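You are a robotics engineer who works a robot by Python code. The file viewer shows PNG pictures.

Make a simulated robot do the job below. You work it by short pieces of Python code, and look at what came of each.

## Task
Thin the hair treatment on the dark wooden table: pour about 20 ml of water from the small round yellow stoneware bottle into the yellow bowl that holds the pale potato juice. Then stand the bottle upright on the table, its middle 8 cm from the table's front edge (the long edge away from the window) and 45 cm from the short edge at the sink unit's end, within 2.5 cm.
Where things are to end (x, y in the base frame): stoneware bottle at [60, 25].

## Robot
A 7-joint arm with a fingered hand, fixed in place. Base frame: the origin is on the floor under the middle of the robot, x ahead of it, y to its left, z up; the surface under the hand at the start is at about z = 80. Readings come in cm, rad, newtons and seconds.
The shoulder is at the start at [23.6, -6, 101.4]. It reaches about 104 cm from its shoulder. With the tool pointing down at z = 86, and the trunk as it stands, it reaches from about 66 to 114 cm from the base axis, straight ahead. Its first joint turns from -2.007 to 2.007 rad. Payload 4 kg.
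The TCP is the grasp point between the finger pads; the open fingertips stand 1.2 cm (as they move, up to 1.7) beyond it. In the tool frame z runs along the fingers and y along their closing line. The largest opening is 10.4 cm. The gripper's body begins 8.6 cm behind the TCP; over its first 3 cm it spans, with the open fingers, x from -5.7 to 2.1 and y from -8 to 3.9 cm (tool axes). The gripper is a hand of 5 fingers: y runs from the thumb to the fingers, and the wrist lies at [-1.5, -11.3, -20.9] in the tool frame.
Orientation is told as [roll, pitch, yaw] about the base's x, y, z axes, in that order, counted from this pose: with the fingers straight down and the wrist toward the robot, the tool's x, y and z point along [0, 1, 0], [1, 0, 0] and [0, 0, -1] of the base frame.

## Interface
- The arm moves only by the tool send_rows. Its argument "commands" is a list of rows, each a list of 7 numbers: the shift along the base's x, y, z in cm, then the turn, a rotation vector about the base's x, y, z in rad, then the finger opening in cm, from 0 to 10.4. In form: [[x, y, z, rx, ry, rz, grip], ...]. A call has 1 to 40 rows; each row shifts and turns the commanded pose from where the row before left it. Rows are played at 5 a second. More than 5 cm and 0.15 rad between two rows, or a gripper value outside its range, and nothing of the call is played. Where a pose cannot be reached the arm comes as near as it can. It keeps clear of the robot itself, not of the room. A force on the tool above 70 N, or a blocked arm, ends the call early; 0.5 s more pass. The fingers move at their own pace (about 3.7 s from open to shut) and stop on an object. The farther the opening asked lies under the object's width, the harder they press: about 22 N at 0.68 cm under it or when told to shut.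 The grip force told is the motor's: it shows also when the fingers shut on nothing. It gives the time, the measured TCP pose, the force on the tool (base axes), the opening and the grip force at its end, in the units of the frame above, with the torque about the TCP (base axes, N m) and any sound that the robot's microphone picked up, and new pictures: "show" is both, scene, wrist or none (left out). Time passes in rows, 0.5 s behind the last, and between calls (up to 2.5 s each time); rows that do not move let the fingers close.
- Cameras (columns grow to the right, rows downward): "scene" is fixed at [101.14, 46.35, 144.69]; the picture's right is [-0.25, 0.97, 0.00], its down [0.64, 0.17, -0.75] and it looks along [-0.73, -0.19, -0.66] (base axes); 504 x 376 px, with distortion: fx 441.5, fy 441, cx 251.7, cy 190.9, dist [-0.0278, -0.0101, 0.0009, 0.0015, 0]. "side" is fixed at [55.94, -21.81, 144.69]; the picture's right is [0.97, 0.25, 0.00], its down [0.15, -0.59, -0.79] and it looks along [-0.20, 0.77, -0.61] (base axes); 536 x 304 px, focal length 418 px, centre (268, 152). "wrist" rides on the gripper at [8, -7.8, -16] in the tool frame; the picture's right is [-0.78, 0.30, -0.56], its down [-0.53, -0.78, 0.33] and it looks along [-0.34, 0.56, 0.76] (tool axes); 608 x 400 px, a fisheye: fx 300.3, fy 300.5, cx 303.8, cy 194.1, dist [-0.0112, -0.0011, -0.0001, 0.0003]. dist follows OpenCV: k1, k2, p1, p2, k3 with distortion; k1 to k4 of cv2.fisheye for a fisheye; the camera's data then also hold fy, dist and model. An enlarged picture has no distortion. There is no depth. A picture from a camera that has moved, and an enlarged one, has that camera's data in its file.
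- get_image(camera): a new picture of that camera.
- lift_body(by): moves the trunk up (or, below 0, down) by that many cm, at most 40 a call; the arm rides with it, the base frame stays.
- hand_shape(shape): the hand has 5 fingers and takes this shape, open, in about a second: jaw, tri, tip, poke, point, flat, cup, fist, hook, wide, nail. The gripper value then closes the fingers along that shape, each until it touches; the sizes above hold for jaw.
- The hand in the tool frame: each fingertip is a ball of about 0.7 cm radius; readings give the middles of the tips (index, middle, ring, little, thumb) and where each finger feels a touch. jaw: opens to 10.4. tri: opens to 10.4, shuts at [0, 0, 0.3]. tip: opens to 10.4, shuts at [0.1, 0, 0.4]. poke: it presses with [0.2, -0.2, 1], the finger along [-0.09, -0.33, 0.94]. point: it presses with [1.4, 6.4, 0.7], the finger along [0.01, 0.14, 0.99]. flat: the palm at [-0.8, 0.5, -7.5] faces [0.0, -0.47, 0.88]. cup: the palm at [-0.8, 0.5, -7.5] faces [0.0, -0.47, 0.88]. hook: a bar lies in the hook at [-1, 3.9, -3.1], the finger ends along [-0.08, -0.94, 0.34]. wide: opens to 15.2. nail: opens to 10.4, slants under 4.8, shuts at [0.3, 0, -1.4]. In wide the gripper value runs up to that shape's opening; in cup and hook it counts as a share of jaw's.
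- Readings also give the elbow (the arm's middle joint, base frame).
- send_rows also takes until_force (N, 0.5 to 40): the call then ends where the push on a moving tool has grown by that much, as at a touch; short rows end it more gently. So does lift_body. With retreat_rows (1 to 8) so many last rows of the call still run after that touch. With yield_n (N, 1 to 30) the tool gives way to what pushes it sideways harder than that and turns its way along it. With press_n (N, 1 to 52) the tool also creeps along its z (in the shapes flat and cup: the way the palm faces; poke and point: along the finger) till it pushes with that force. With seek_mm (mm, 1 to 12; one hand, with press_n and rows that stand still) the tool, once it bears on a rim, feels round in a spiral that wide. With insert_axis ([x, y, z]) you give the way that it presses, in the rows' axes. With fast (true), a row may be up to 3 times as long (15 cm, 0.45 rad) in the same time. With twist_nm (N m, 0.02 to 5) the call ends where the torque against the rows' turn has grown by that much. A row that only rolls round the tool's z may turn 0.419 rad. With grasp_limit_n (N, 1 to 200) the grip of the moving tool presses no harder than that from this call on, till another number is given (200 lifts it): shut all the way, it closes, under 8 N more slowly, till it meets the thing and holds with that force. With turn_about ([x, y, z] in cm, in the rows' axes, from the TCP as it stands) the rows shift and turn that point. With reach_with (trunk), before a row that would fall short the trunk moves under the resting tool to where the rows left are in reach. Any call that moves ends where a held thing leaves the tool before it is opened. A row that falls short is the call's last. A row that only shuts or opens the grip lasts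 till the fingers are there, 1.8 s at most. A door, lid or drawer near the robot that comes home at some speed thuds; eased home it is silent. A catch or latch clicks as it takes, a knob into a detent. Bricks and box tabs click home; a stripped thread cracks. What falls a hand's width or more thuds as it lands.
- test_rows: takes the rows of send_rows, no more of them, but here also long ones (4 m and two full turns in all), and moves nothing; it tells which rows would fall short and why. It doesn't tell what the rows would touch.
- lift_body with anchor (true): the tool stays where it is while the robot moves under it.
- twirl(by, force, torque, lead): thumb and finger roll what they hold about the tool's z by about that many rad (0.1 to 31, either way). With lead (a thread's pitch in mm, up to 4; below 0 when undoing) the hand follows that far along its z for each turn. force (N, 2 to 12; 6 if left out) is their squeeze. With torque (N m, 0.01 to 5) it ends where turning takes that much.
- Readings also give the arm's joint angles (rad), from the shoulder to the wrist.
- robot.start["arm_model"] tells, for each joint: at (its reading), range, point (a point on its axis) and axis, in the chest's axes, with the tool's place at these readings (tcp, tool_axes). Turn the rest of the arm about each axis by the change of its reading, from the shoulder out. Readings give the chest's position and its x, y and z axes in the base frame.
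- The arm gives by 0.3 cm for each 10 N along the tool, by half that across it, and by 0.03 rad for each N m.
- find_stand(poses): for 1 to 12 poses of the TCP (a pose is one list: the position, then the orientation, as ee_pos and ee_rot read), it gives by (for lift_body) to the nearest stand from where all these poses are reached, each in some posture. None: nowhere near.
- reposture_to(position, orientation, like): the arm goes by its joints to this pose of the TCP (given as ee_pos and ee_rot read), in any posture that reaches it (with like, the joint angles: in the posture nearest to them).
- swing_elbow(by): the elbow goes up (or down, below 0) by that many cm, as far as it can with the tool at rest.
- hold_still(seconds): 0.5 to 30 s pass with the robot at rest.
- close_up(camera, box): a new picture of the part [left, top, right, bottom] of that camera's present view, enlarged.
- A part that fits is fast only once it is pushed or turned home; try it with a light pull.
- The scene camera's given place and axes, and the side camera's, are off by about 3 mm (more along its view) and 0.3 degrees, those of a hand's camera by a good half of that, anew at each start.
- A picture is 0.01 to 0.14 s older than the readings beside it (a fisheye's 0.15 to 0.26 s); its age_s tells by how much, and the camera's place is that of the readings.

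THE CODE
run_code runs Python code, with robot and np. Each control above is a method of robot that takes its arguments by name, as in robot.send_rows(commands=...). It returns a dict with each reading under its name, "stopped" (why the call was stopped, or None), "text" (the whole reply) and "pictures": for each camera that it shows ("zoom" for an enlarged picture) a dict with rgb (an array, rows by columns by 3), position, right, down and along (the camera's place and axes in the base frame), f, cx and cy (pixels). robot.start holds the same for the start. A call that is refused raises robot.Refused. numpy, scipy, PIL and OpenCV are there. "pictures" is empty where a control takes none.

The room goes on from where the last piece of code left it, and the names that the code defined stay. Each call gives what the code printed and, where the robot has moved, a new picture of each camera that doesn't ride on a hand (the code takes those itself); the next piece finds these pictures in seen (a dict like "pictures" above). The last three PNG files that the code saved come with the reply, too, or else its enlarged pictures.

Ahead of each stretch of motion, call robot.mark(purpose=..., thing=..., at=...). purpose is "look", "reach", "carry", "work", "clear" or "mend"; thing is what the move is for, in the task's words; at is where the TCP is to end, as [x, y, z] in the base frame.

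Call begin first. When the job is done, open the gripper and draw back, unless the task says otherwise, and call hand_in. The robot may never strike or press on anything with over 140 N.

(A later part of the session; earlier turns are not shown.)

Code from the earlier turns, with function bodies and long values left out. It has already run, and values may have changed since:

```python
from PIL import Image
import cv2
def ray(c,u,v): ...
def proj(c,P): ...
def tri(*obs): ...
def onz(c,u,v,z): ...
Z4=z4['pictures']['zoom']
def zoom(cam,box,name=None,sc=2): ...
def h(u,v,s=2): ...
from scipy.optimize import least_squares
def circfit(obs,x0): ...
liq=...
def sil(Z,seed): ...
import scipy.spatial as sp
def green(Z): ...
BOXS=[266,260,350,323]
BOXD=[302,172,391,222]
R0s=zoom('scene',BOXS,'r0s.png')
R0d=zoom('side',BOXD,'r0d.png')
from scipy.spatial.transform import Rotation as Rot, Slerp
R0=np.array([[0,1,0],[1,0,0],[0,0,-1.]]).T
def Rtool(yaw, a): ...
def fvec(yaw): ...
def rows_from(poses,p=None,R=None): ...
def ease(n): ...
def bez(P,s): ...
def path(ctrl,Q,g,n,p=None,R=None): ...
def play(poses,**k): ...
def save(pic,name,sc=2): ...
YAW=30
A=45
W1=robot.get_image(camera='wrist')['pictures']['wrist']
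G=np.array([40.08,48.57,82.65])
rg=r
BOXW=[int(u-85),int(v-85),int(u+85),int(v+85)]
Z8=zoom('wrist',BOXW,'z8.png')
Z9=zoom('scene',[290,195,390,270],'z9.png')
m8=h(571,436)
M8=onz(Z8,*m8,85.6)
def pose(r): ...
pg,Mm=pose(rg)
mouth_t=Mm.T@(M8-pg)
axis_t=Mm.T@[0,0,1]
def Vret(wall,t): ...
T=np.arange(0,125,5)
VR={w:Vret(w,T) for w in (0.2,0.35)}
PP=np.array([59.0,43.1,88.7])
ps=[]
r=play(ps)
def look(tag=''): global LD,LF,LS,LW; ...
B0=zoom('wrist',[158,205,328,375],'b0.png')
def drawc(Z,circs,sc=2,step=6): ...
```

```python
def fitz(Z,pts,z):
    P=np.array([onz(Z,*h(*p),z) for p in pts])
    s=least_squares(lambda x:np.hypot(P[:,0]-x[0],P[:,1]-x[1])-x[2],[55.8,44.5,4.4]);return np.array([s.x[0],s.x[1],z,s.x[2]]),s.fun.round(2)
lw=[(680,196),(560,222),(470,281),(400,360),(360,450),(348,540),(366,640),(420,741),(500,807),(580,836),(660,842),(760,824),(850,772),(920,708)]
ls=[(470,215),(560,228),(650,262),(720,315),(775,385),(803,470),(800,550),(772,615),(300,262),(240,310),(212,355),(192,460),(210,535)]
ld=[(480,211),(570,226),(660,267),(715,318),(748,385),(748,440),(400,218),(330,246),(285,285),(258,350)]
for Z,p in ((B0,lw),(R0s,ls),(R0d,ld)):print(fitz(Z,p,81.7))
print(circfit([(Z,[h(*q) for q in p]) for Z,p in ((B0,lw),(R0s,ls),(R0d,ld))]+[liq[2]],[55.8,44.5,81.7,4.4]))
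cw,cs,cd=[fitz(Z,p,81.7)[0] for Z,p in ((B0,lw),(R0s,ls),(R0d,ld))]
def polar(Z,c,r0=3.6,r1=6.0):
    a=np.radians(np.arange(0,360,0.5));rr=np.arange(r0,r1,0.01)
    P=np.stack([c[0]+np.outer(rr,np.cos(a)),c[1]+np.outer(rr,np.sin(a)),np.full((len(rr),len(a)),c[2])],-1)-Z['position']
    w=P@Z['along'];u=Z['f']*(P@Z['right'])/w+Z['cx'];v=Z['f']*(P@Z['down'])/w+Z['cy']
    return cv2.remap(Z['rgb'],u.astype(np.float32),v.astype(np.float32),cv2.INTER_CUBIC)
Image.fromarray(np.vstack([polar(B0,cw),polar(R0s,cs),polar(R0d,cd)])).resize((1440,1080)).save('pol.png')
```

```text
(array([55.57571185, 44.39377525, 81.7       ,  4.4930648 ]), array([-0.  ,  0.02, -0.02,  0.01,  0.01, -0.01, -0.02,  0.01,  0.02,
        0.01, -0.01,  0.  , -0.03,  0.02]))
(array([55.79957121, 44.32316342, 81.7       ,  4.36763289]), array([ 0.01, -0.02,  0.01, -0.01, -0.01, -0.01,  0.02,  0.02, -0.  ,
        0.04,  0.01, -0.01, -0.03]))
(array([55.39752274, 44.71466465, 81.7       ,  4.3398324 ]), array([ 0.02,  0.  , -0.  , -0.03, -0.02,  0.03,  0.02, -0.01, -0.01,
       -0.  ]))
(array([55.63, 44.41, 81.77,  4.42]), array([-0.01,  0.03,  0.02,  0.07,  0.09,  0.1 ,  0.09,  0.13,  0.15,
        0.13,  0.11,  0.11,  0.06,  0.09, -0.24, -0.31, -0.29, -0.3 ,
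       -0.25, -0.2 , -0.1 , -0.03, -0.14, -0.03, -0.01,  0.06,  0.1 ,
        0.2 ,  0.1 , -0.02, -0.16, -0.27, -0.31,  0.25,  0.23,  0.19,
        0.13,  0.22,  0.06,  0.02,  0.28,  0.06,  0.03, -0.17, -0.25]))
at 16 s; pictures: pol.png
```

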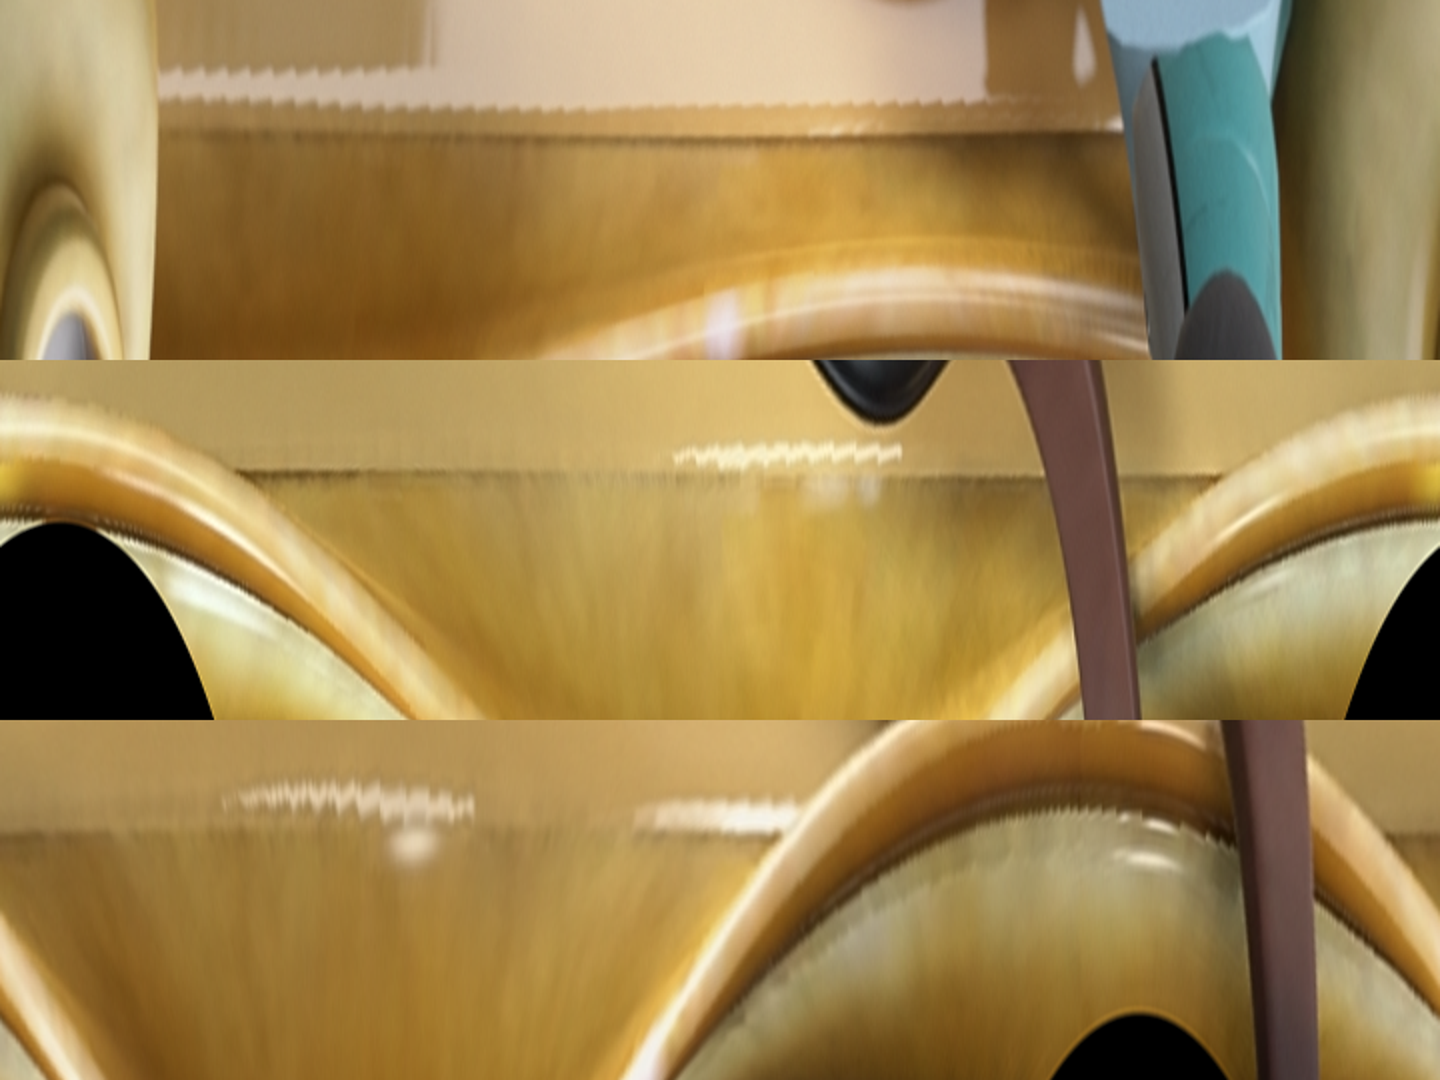

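```python
robot.mark(purpose='work',thing='pour about 20 ml of water from the stoneware bottle into the yellow bowl',at=[58.9,43.2,88.6])
PP=np.array([58.9,43.2,88.6])
def tilt(t,n,p=None):
    r=play(path([PP if p is None else p],Rtool(YAW,A+t),0,n))
    print({k:r[k] for k in ('time_s','ee_pos','ee_rot','contact_force','gripper_width','touch','joint angles')}, r.get('sound'))
    return r
def pol():
    ims=[polar(R0s,cs,3.9,5.5),polar(LS,cs,3.9,5.5),polar(R0d,cd,3.9,5.5),polar(LD,cd,3.9,5.5)]
    Image.fromarray(np.vstack(ims)).resize((1440,1280)).save('pol.png')
r=tilt(52,10)
look();pol()
```

```text
{'time_s': 18.8, 'ee_pos': [58.81, 43.13, 88.8], 'ee_rot': [-0.117, -0.002, 0.525], 'contact_force': [0.4, -0.2, -2.5], 'gripper_width': 4.63, 'touch': [[0.84, 2.43, 0.49], [-0.65, 2.52, 0.43], None, None, [0.05, -2.8, 0.36]], 'joint angles': [-1.583, 0.604, -0.679, 1.96, -0.304, 0.176, 0.813]} None
at 19 s; pictures: scene, side, lw.png, lb.png, pol.png
```

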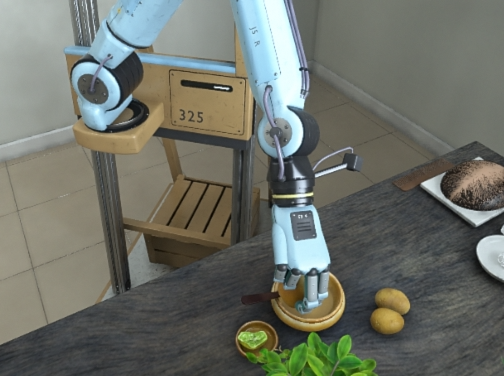

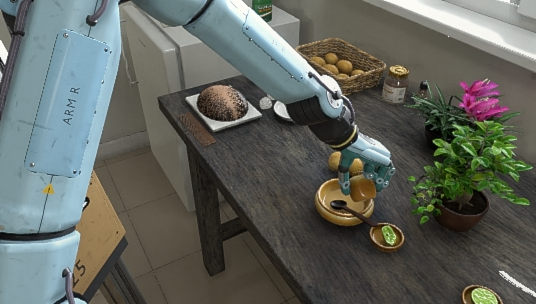

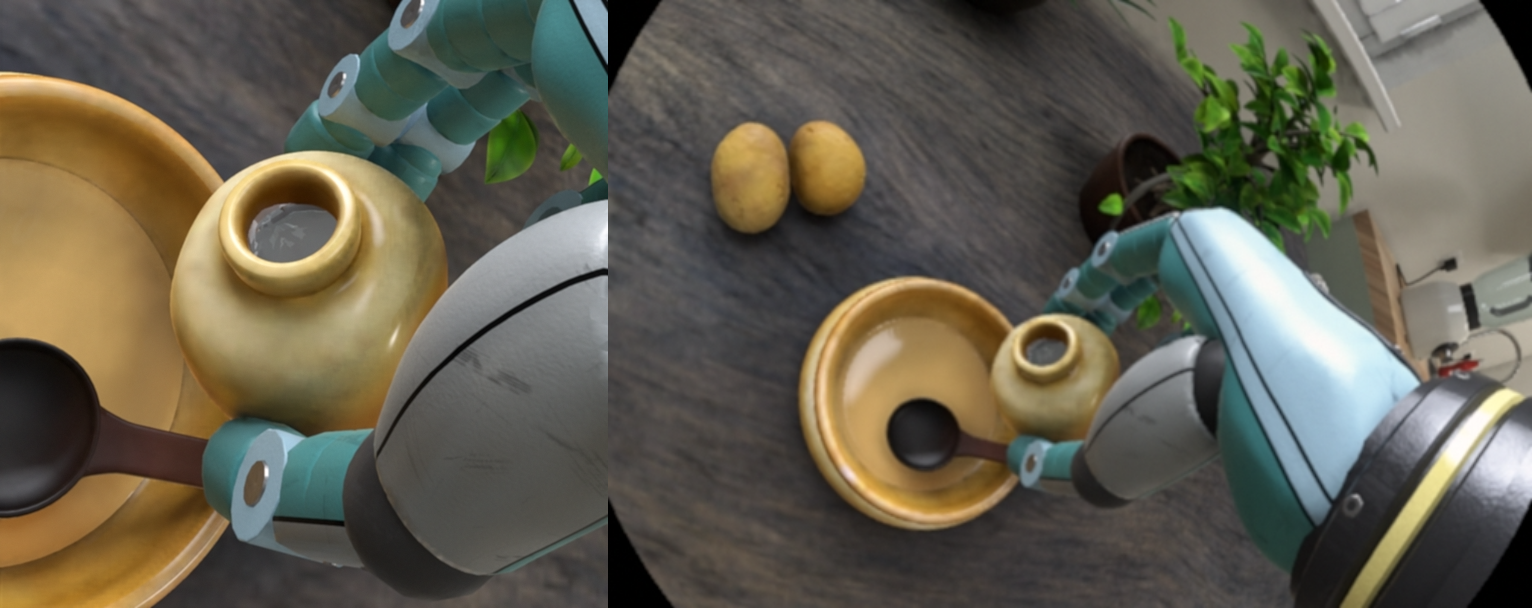

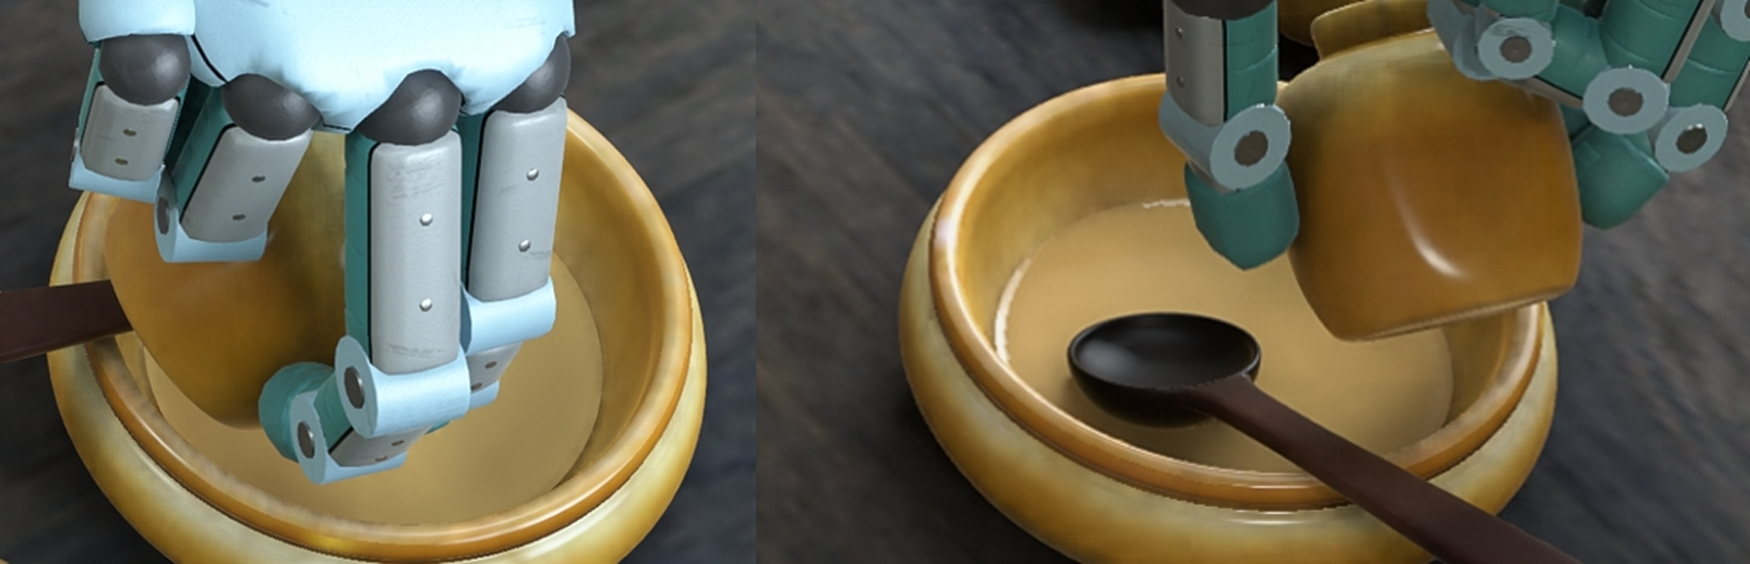

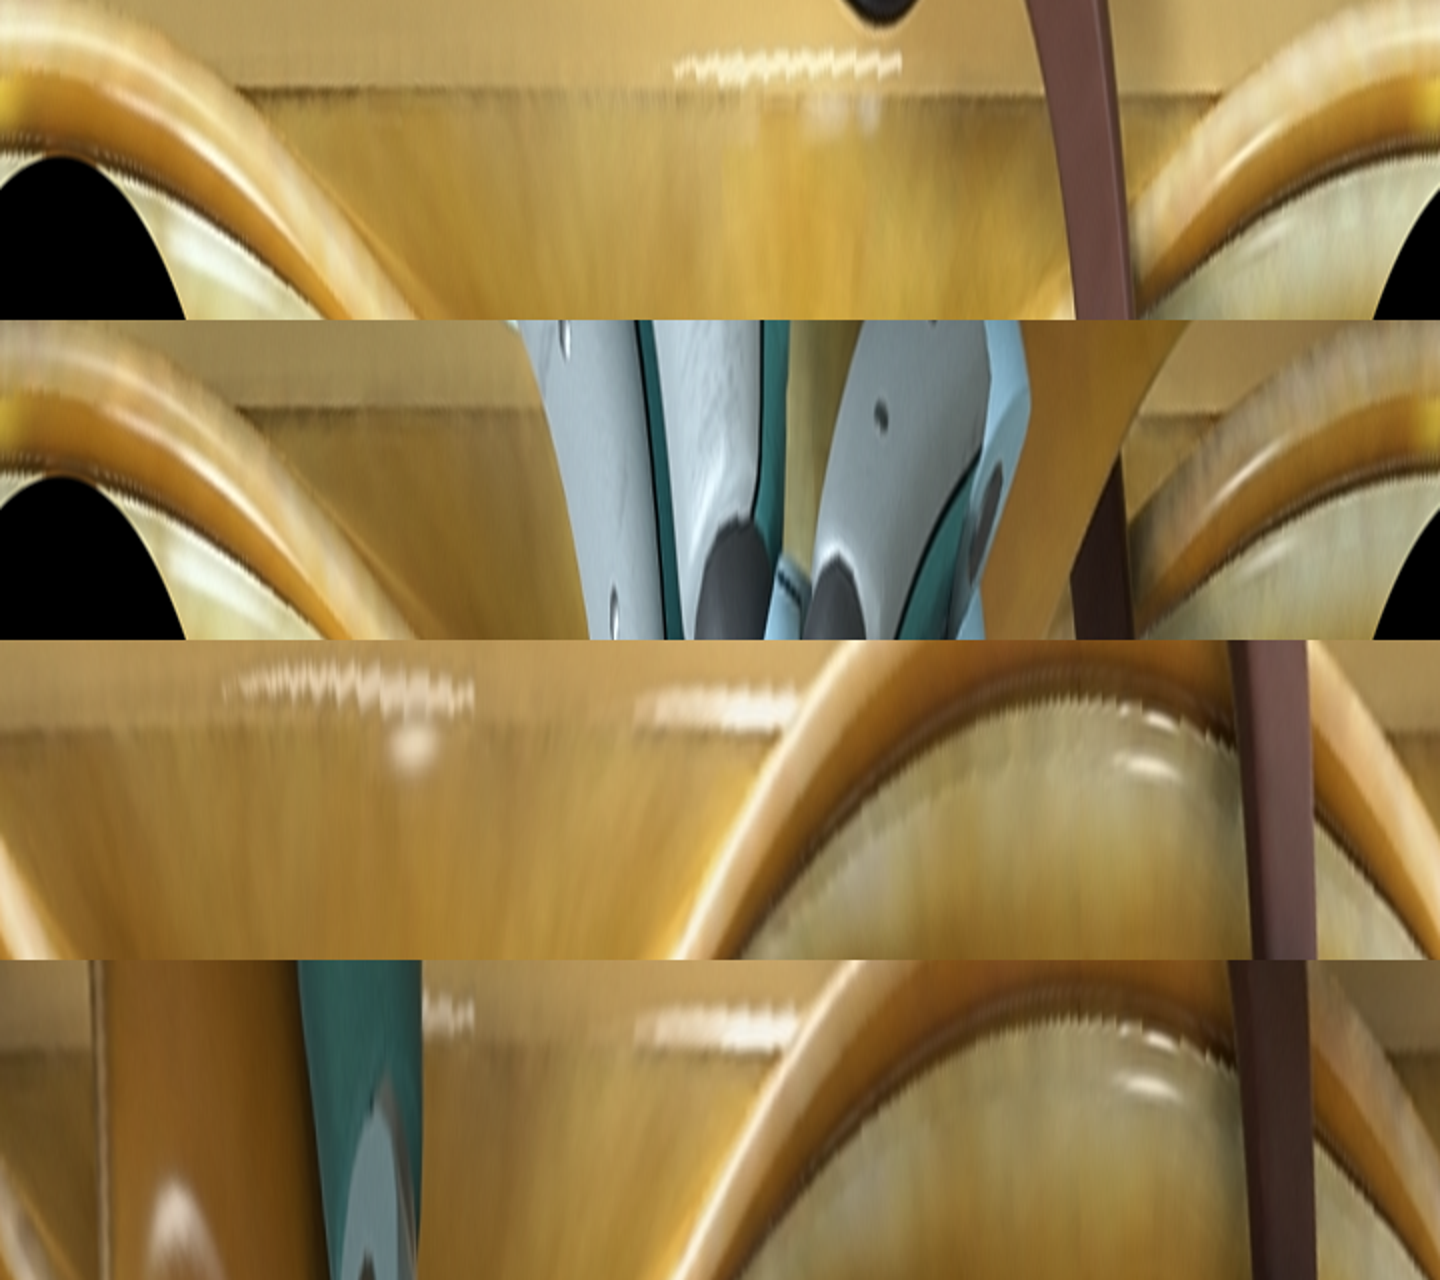

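```python
N52=zoom('wrist',[262,195,322,255])
r=tilt(68,12)
look();pol()
```

```text
{'time_s': 22.6, 'ee_pos': [58.91, 43.14, 88.6], 'ee_rot': [-0.399, 0.003, 0.524], 'contact_force': [-0.6, 0.3, -1.8], 'gripper_width': 4.61, 'touch': [[0.7, 2.37, 0.43], [-0.73, 2.45, 0.36], None, None, [0.23, -2.79, 0.34]], 'joint angles': [-1.504, 0.628, -0.471, 1.859, -0.869, 0.513, 1.232]} None
at 23 s; pictures: scene, side, lw.png, lb.png, pol.png
```

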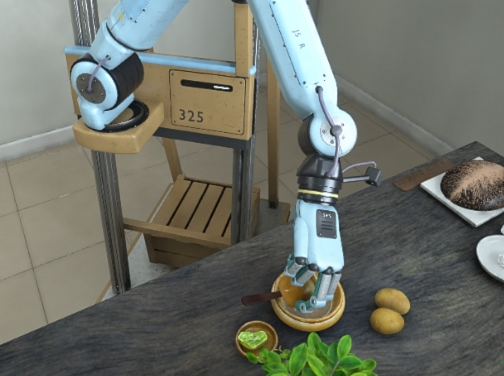

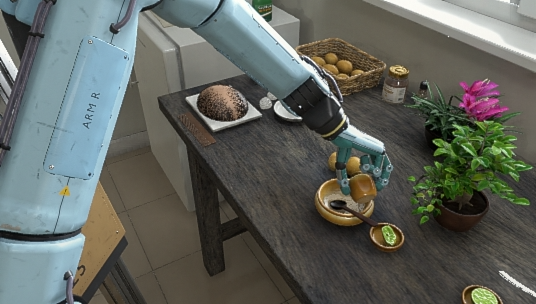

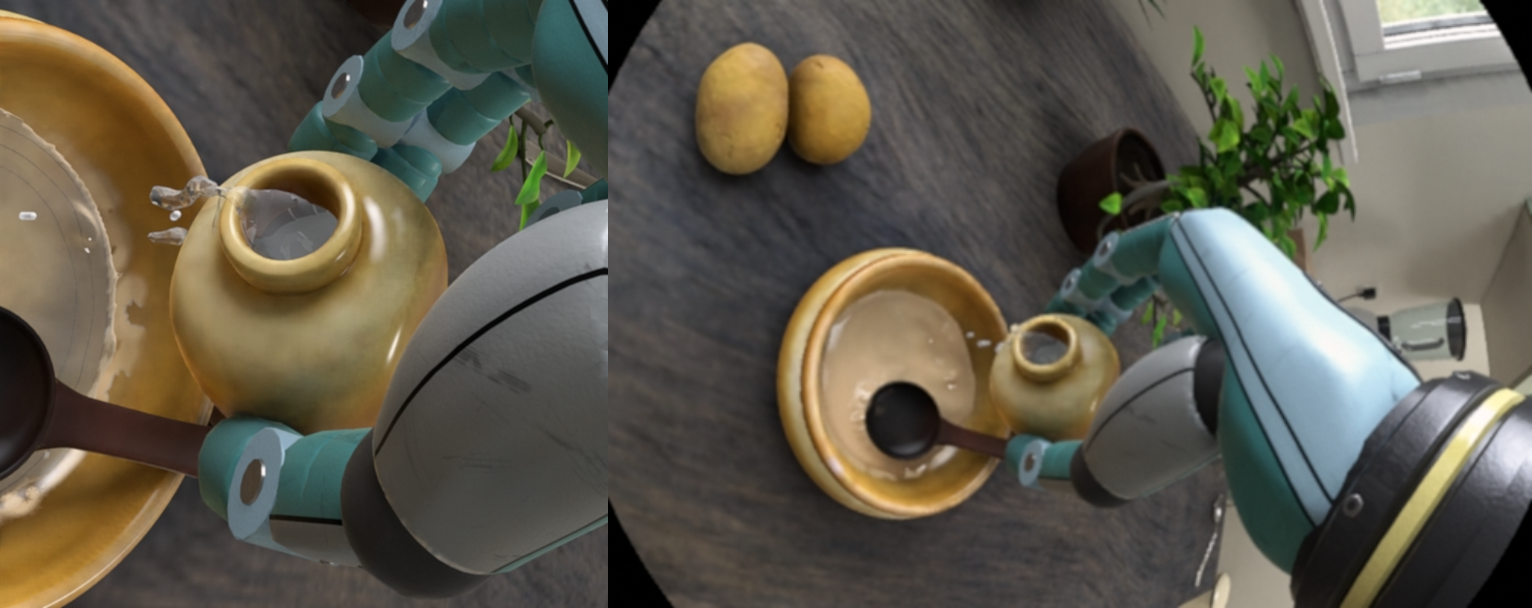

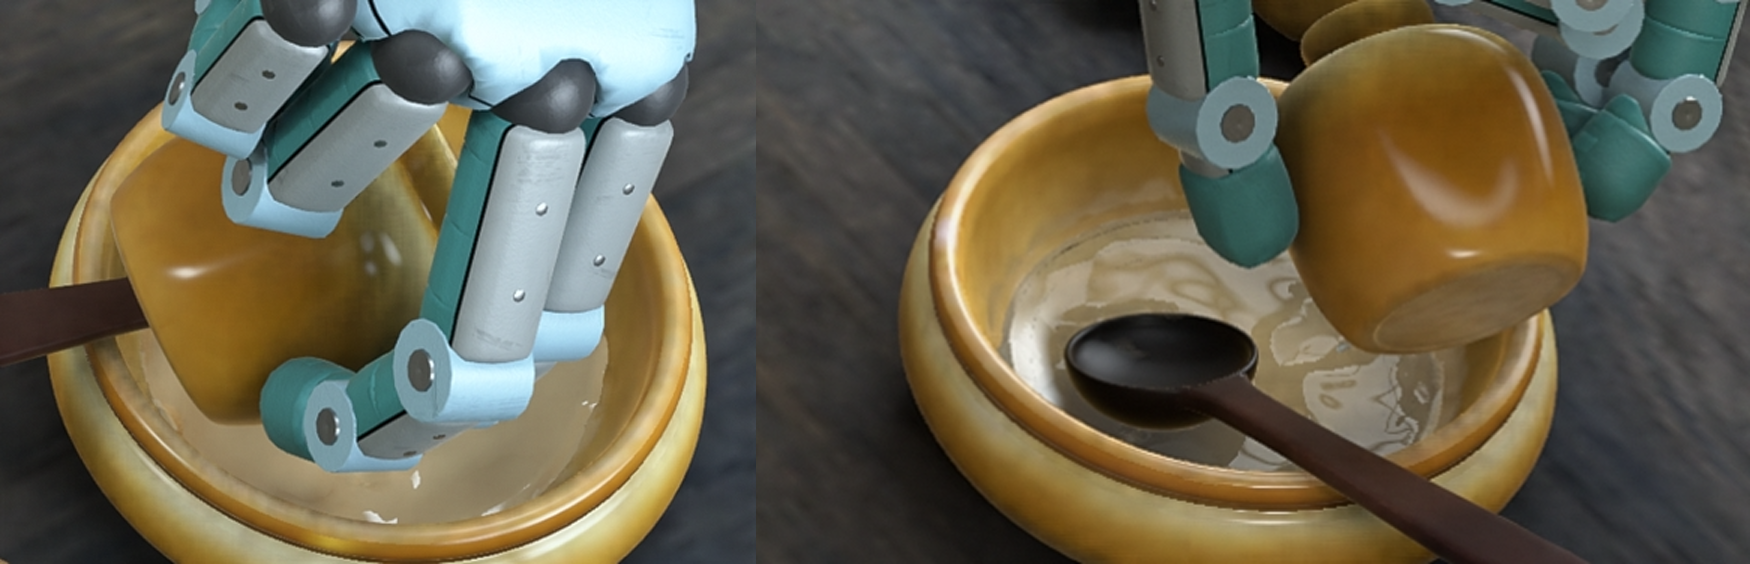

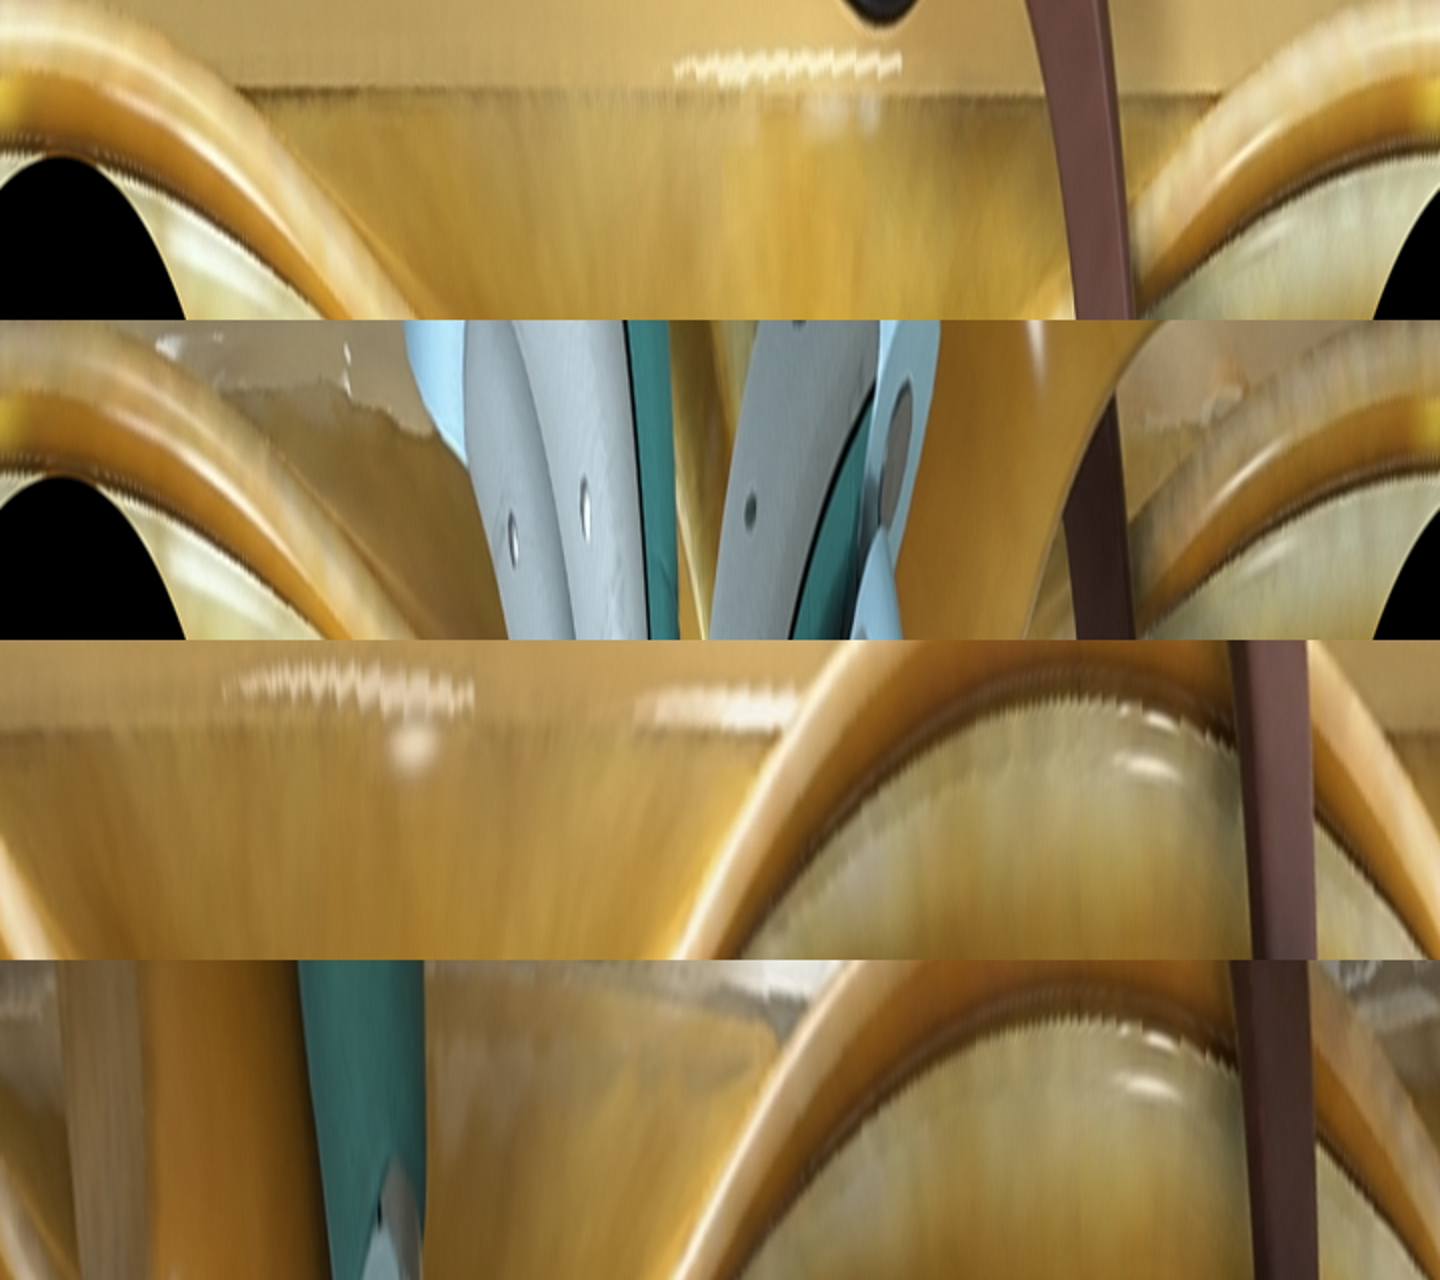

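```python
r=robot.hold_still(seconds=3);print(r['text'])
look();pol()
```

```text
time_s: 28.7
ee_pos: [58.89, 43.15, 88.6]
ee_rot: [-0.402, 0.001, 0.526]
contact_force: [0.3, -0.5, -0.9]
mean force: [-0.02, 0.11, -0.91]
torque: [0.03, 0.0, 0.01]
gripper_width: 4.66
gripper_force: 12.2
shape: tri
fingertips: [[0.8, 2.89, 0.41], [-0.78, 2.9, 0.4], [-2.49, -0.41, -6.56], [-3.66, -0.6, -7.14], [-0.02, -3.4, 0.36]]
touch: [[0.76, 2.35, 0.38], [-0.57, 2.51, 0.48], -, -, [0.1, -2.8, 0.33]]
joint angles: [-1.506, 0.63, -0.473, 1.857, -0.867, 0.513, 1.232]
elbow: [27.03, 21.62, 133.69]
trunk travel left (down, up): [-54.9, 36.1]
chest position: [23.63, 0.19, 101.52]
chest axes: [[1.0, 0.0, -0.0008], [0.0, 1.0, -0.0008], [0.0008, 0.0008, 1.0]]
at 29 s; pictures: scene, side, lw.png, lb.png, pol.png
```

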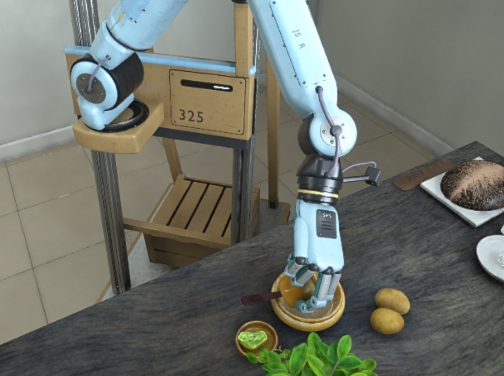

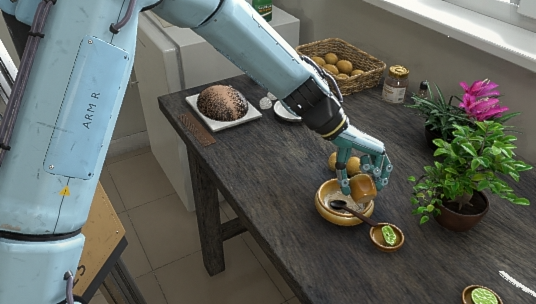

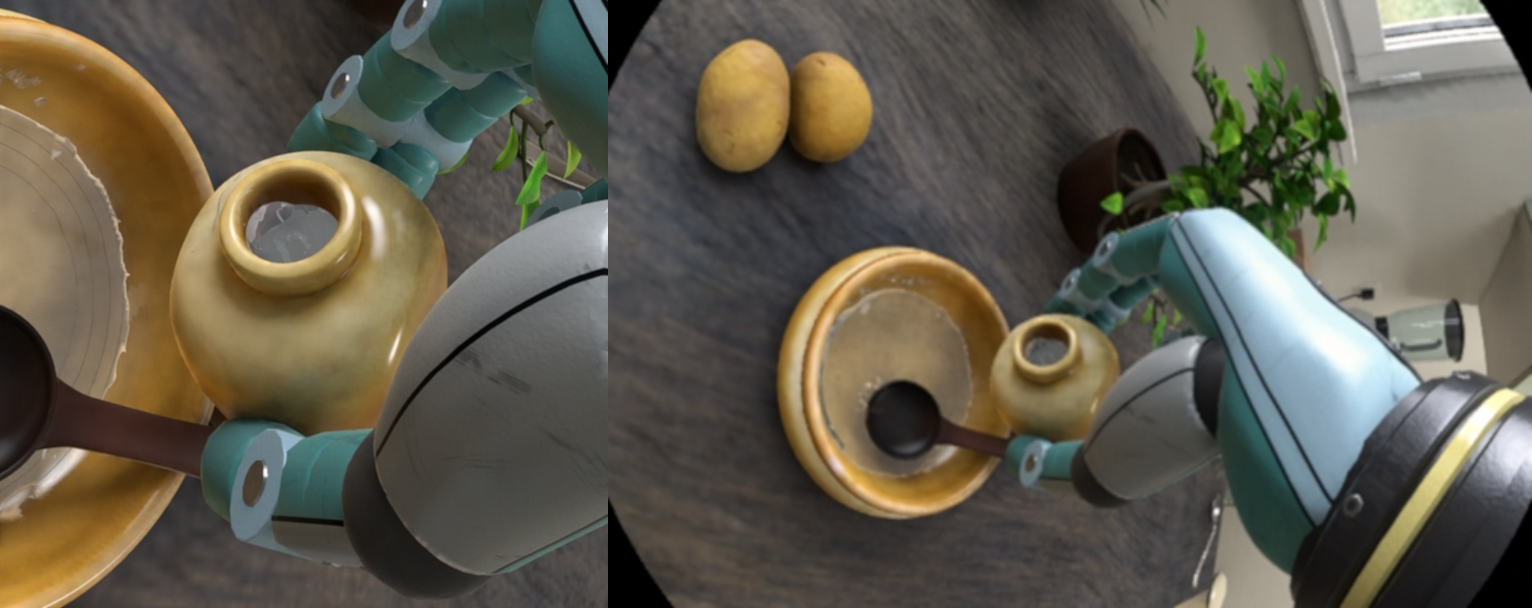

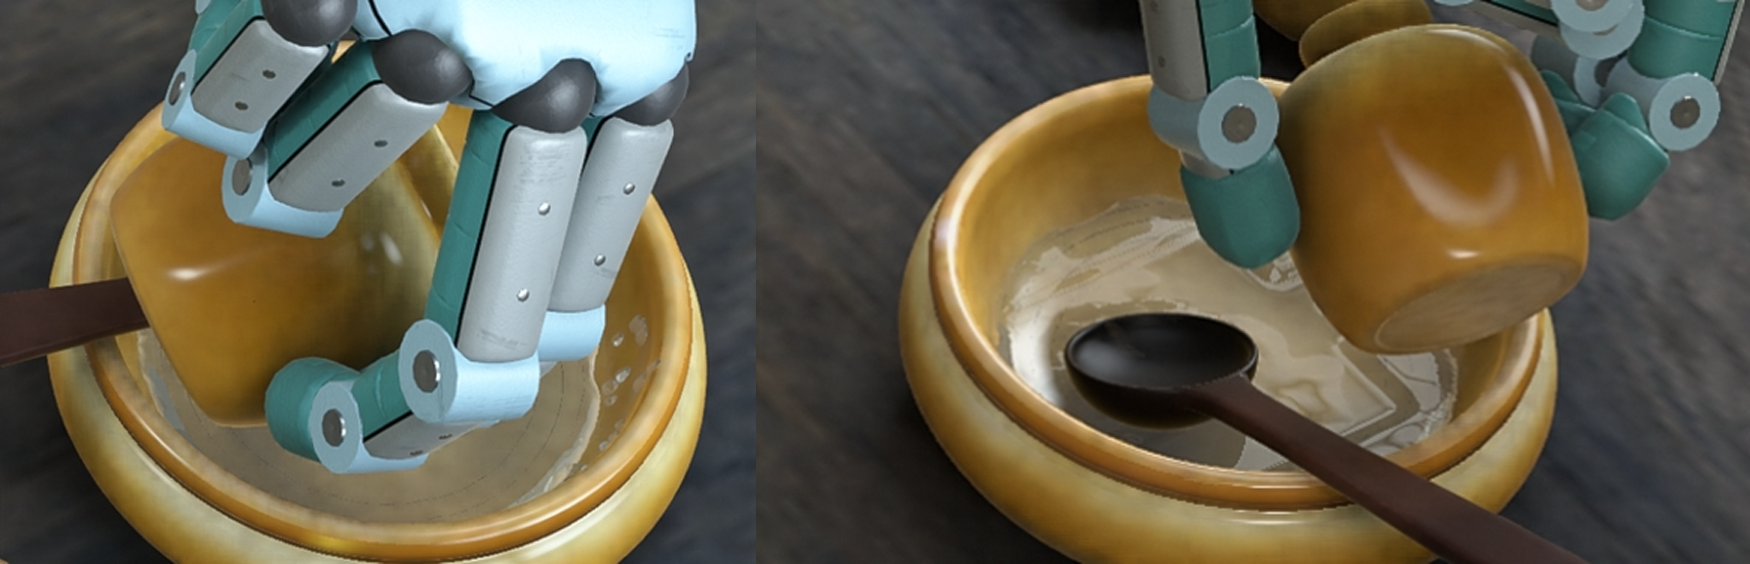

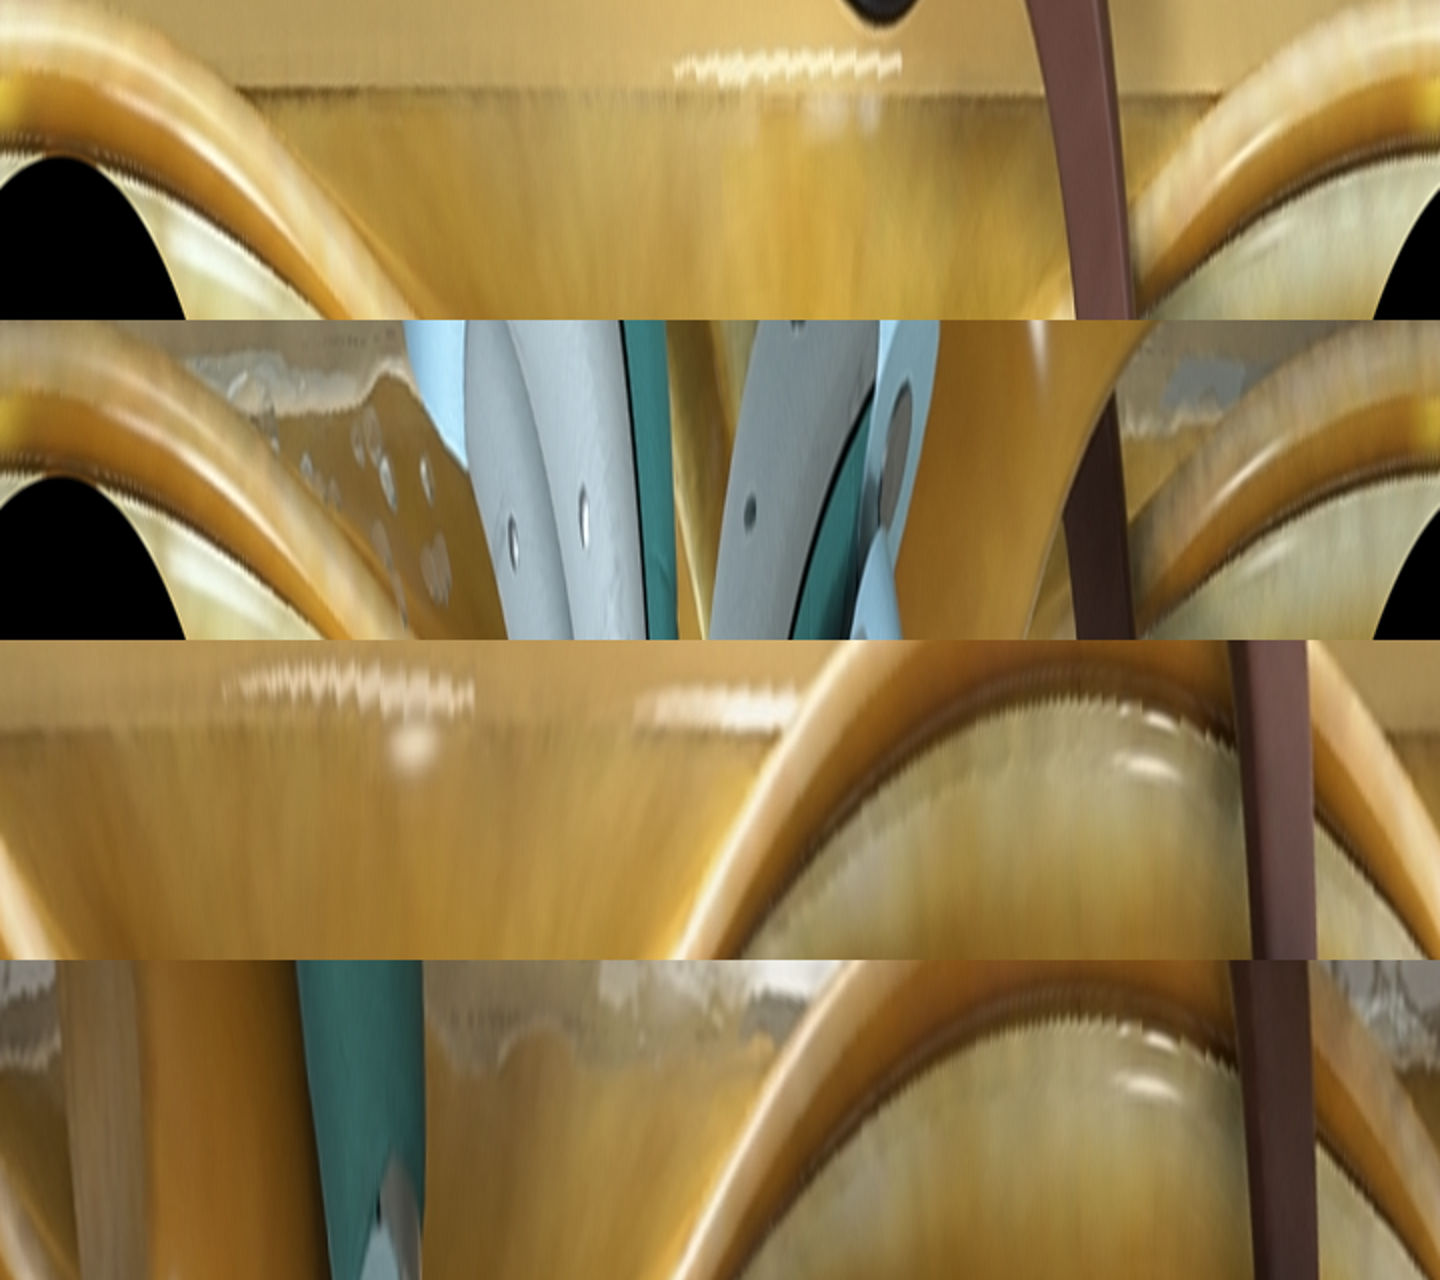

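```python
N68=zoom('wrist',[262,195,322,255])
Image.fromarray(np.hstack([N52['rgb'],N68['rgb']])).resize((1824,912),Image.LANCZOS).save('n.png')
look();pol()
B1=zoom('wrist',[100,160,290,350],'b1.png')
Image.open('n.png').save('n2.png')
```

```text
at 29 s; pictures: pol.png, b1.png, n2.png
```

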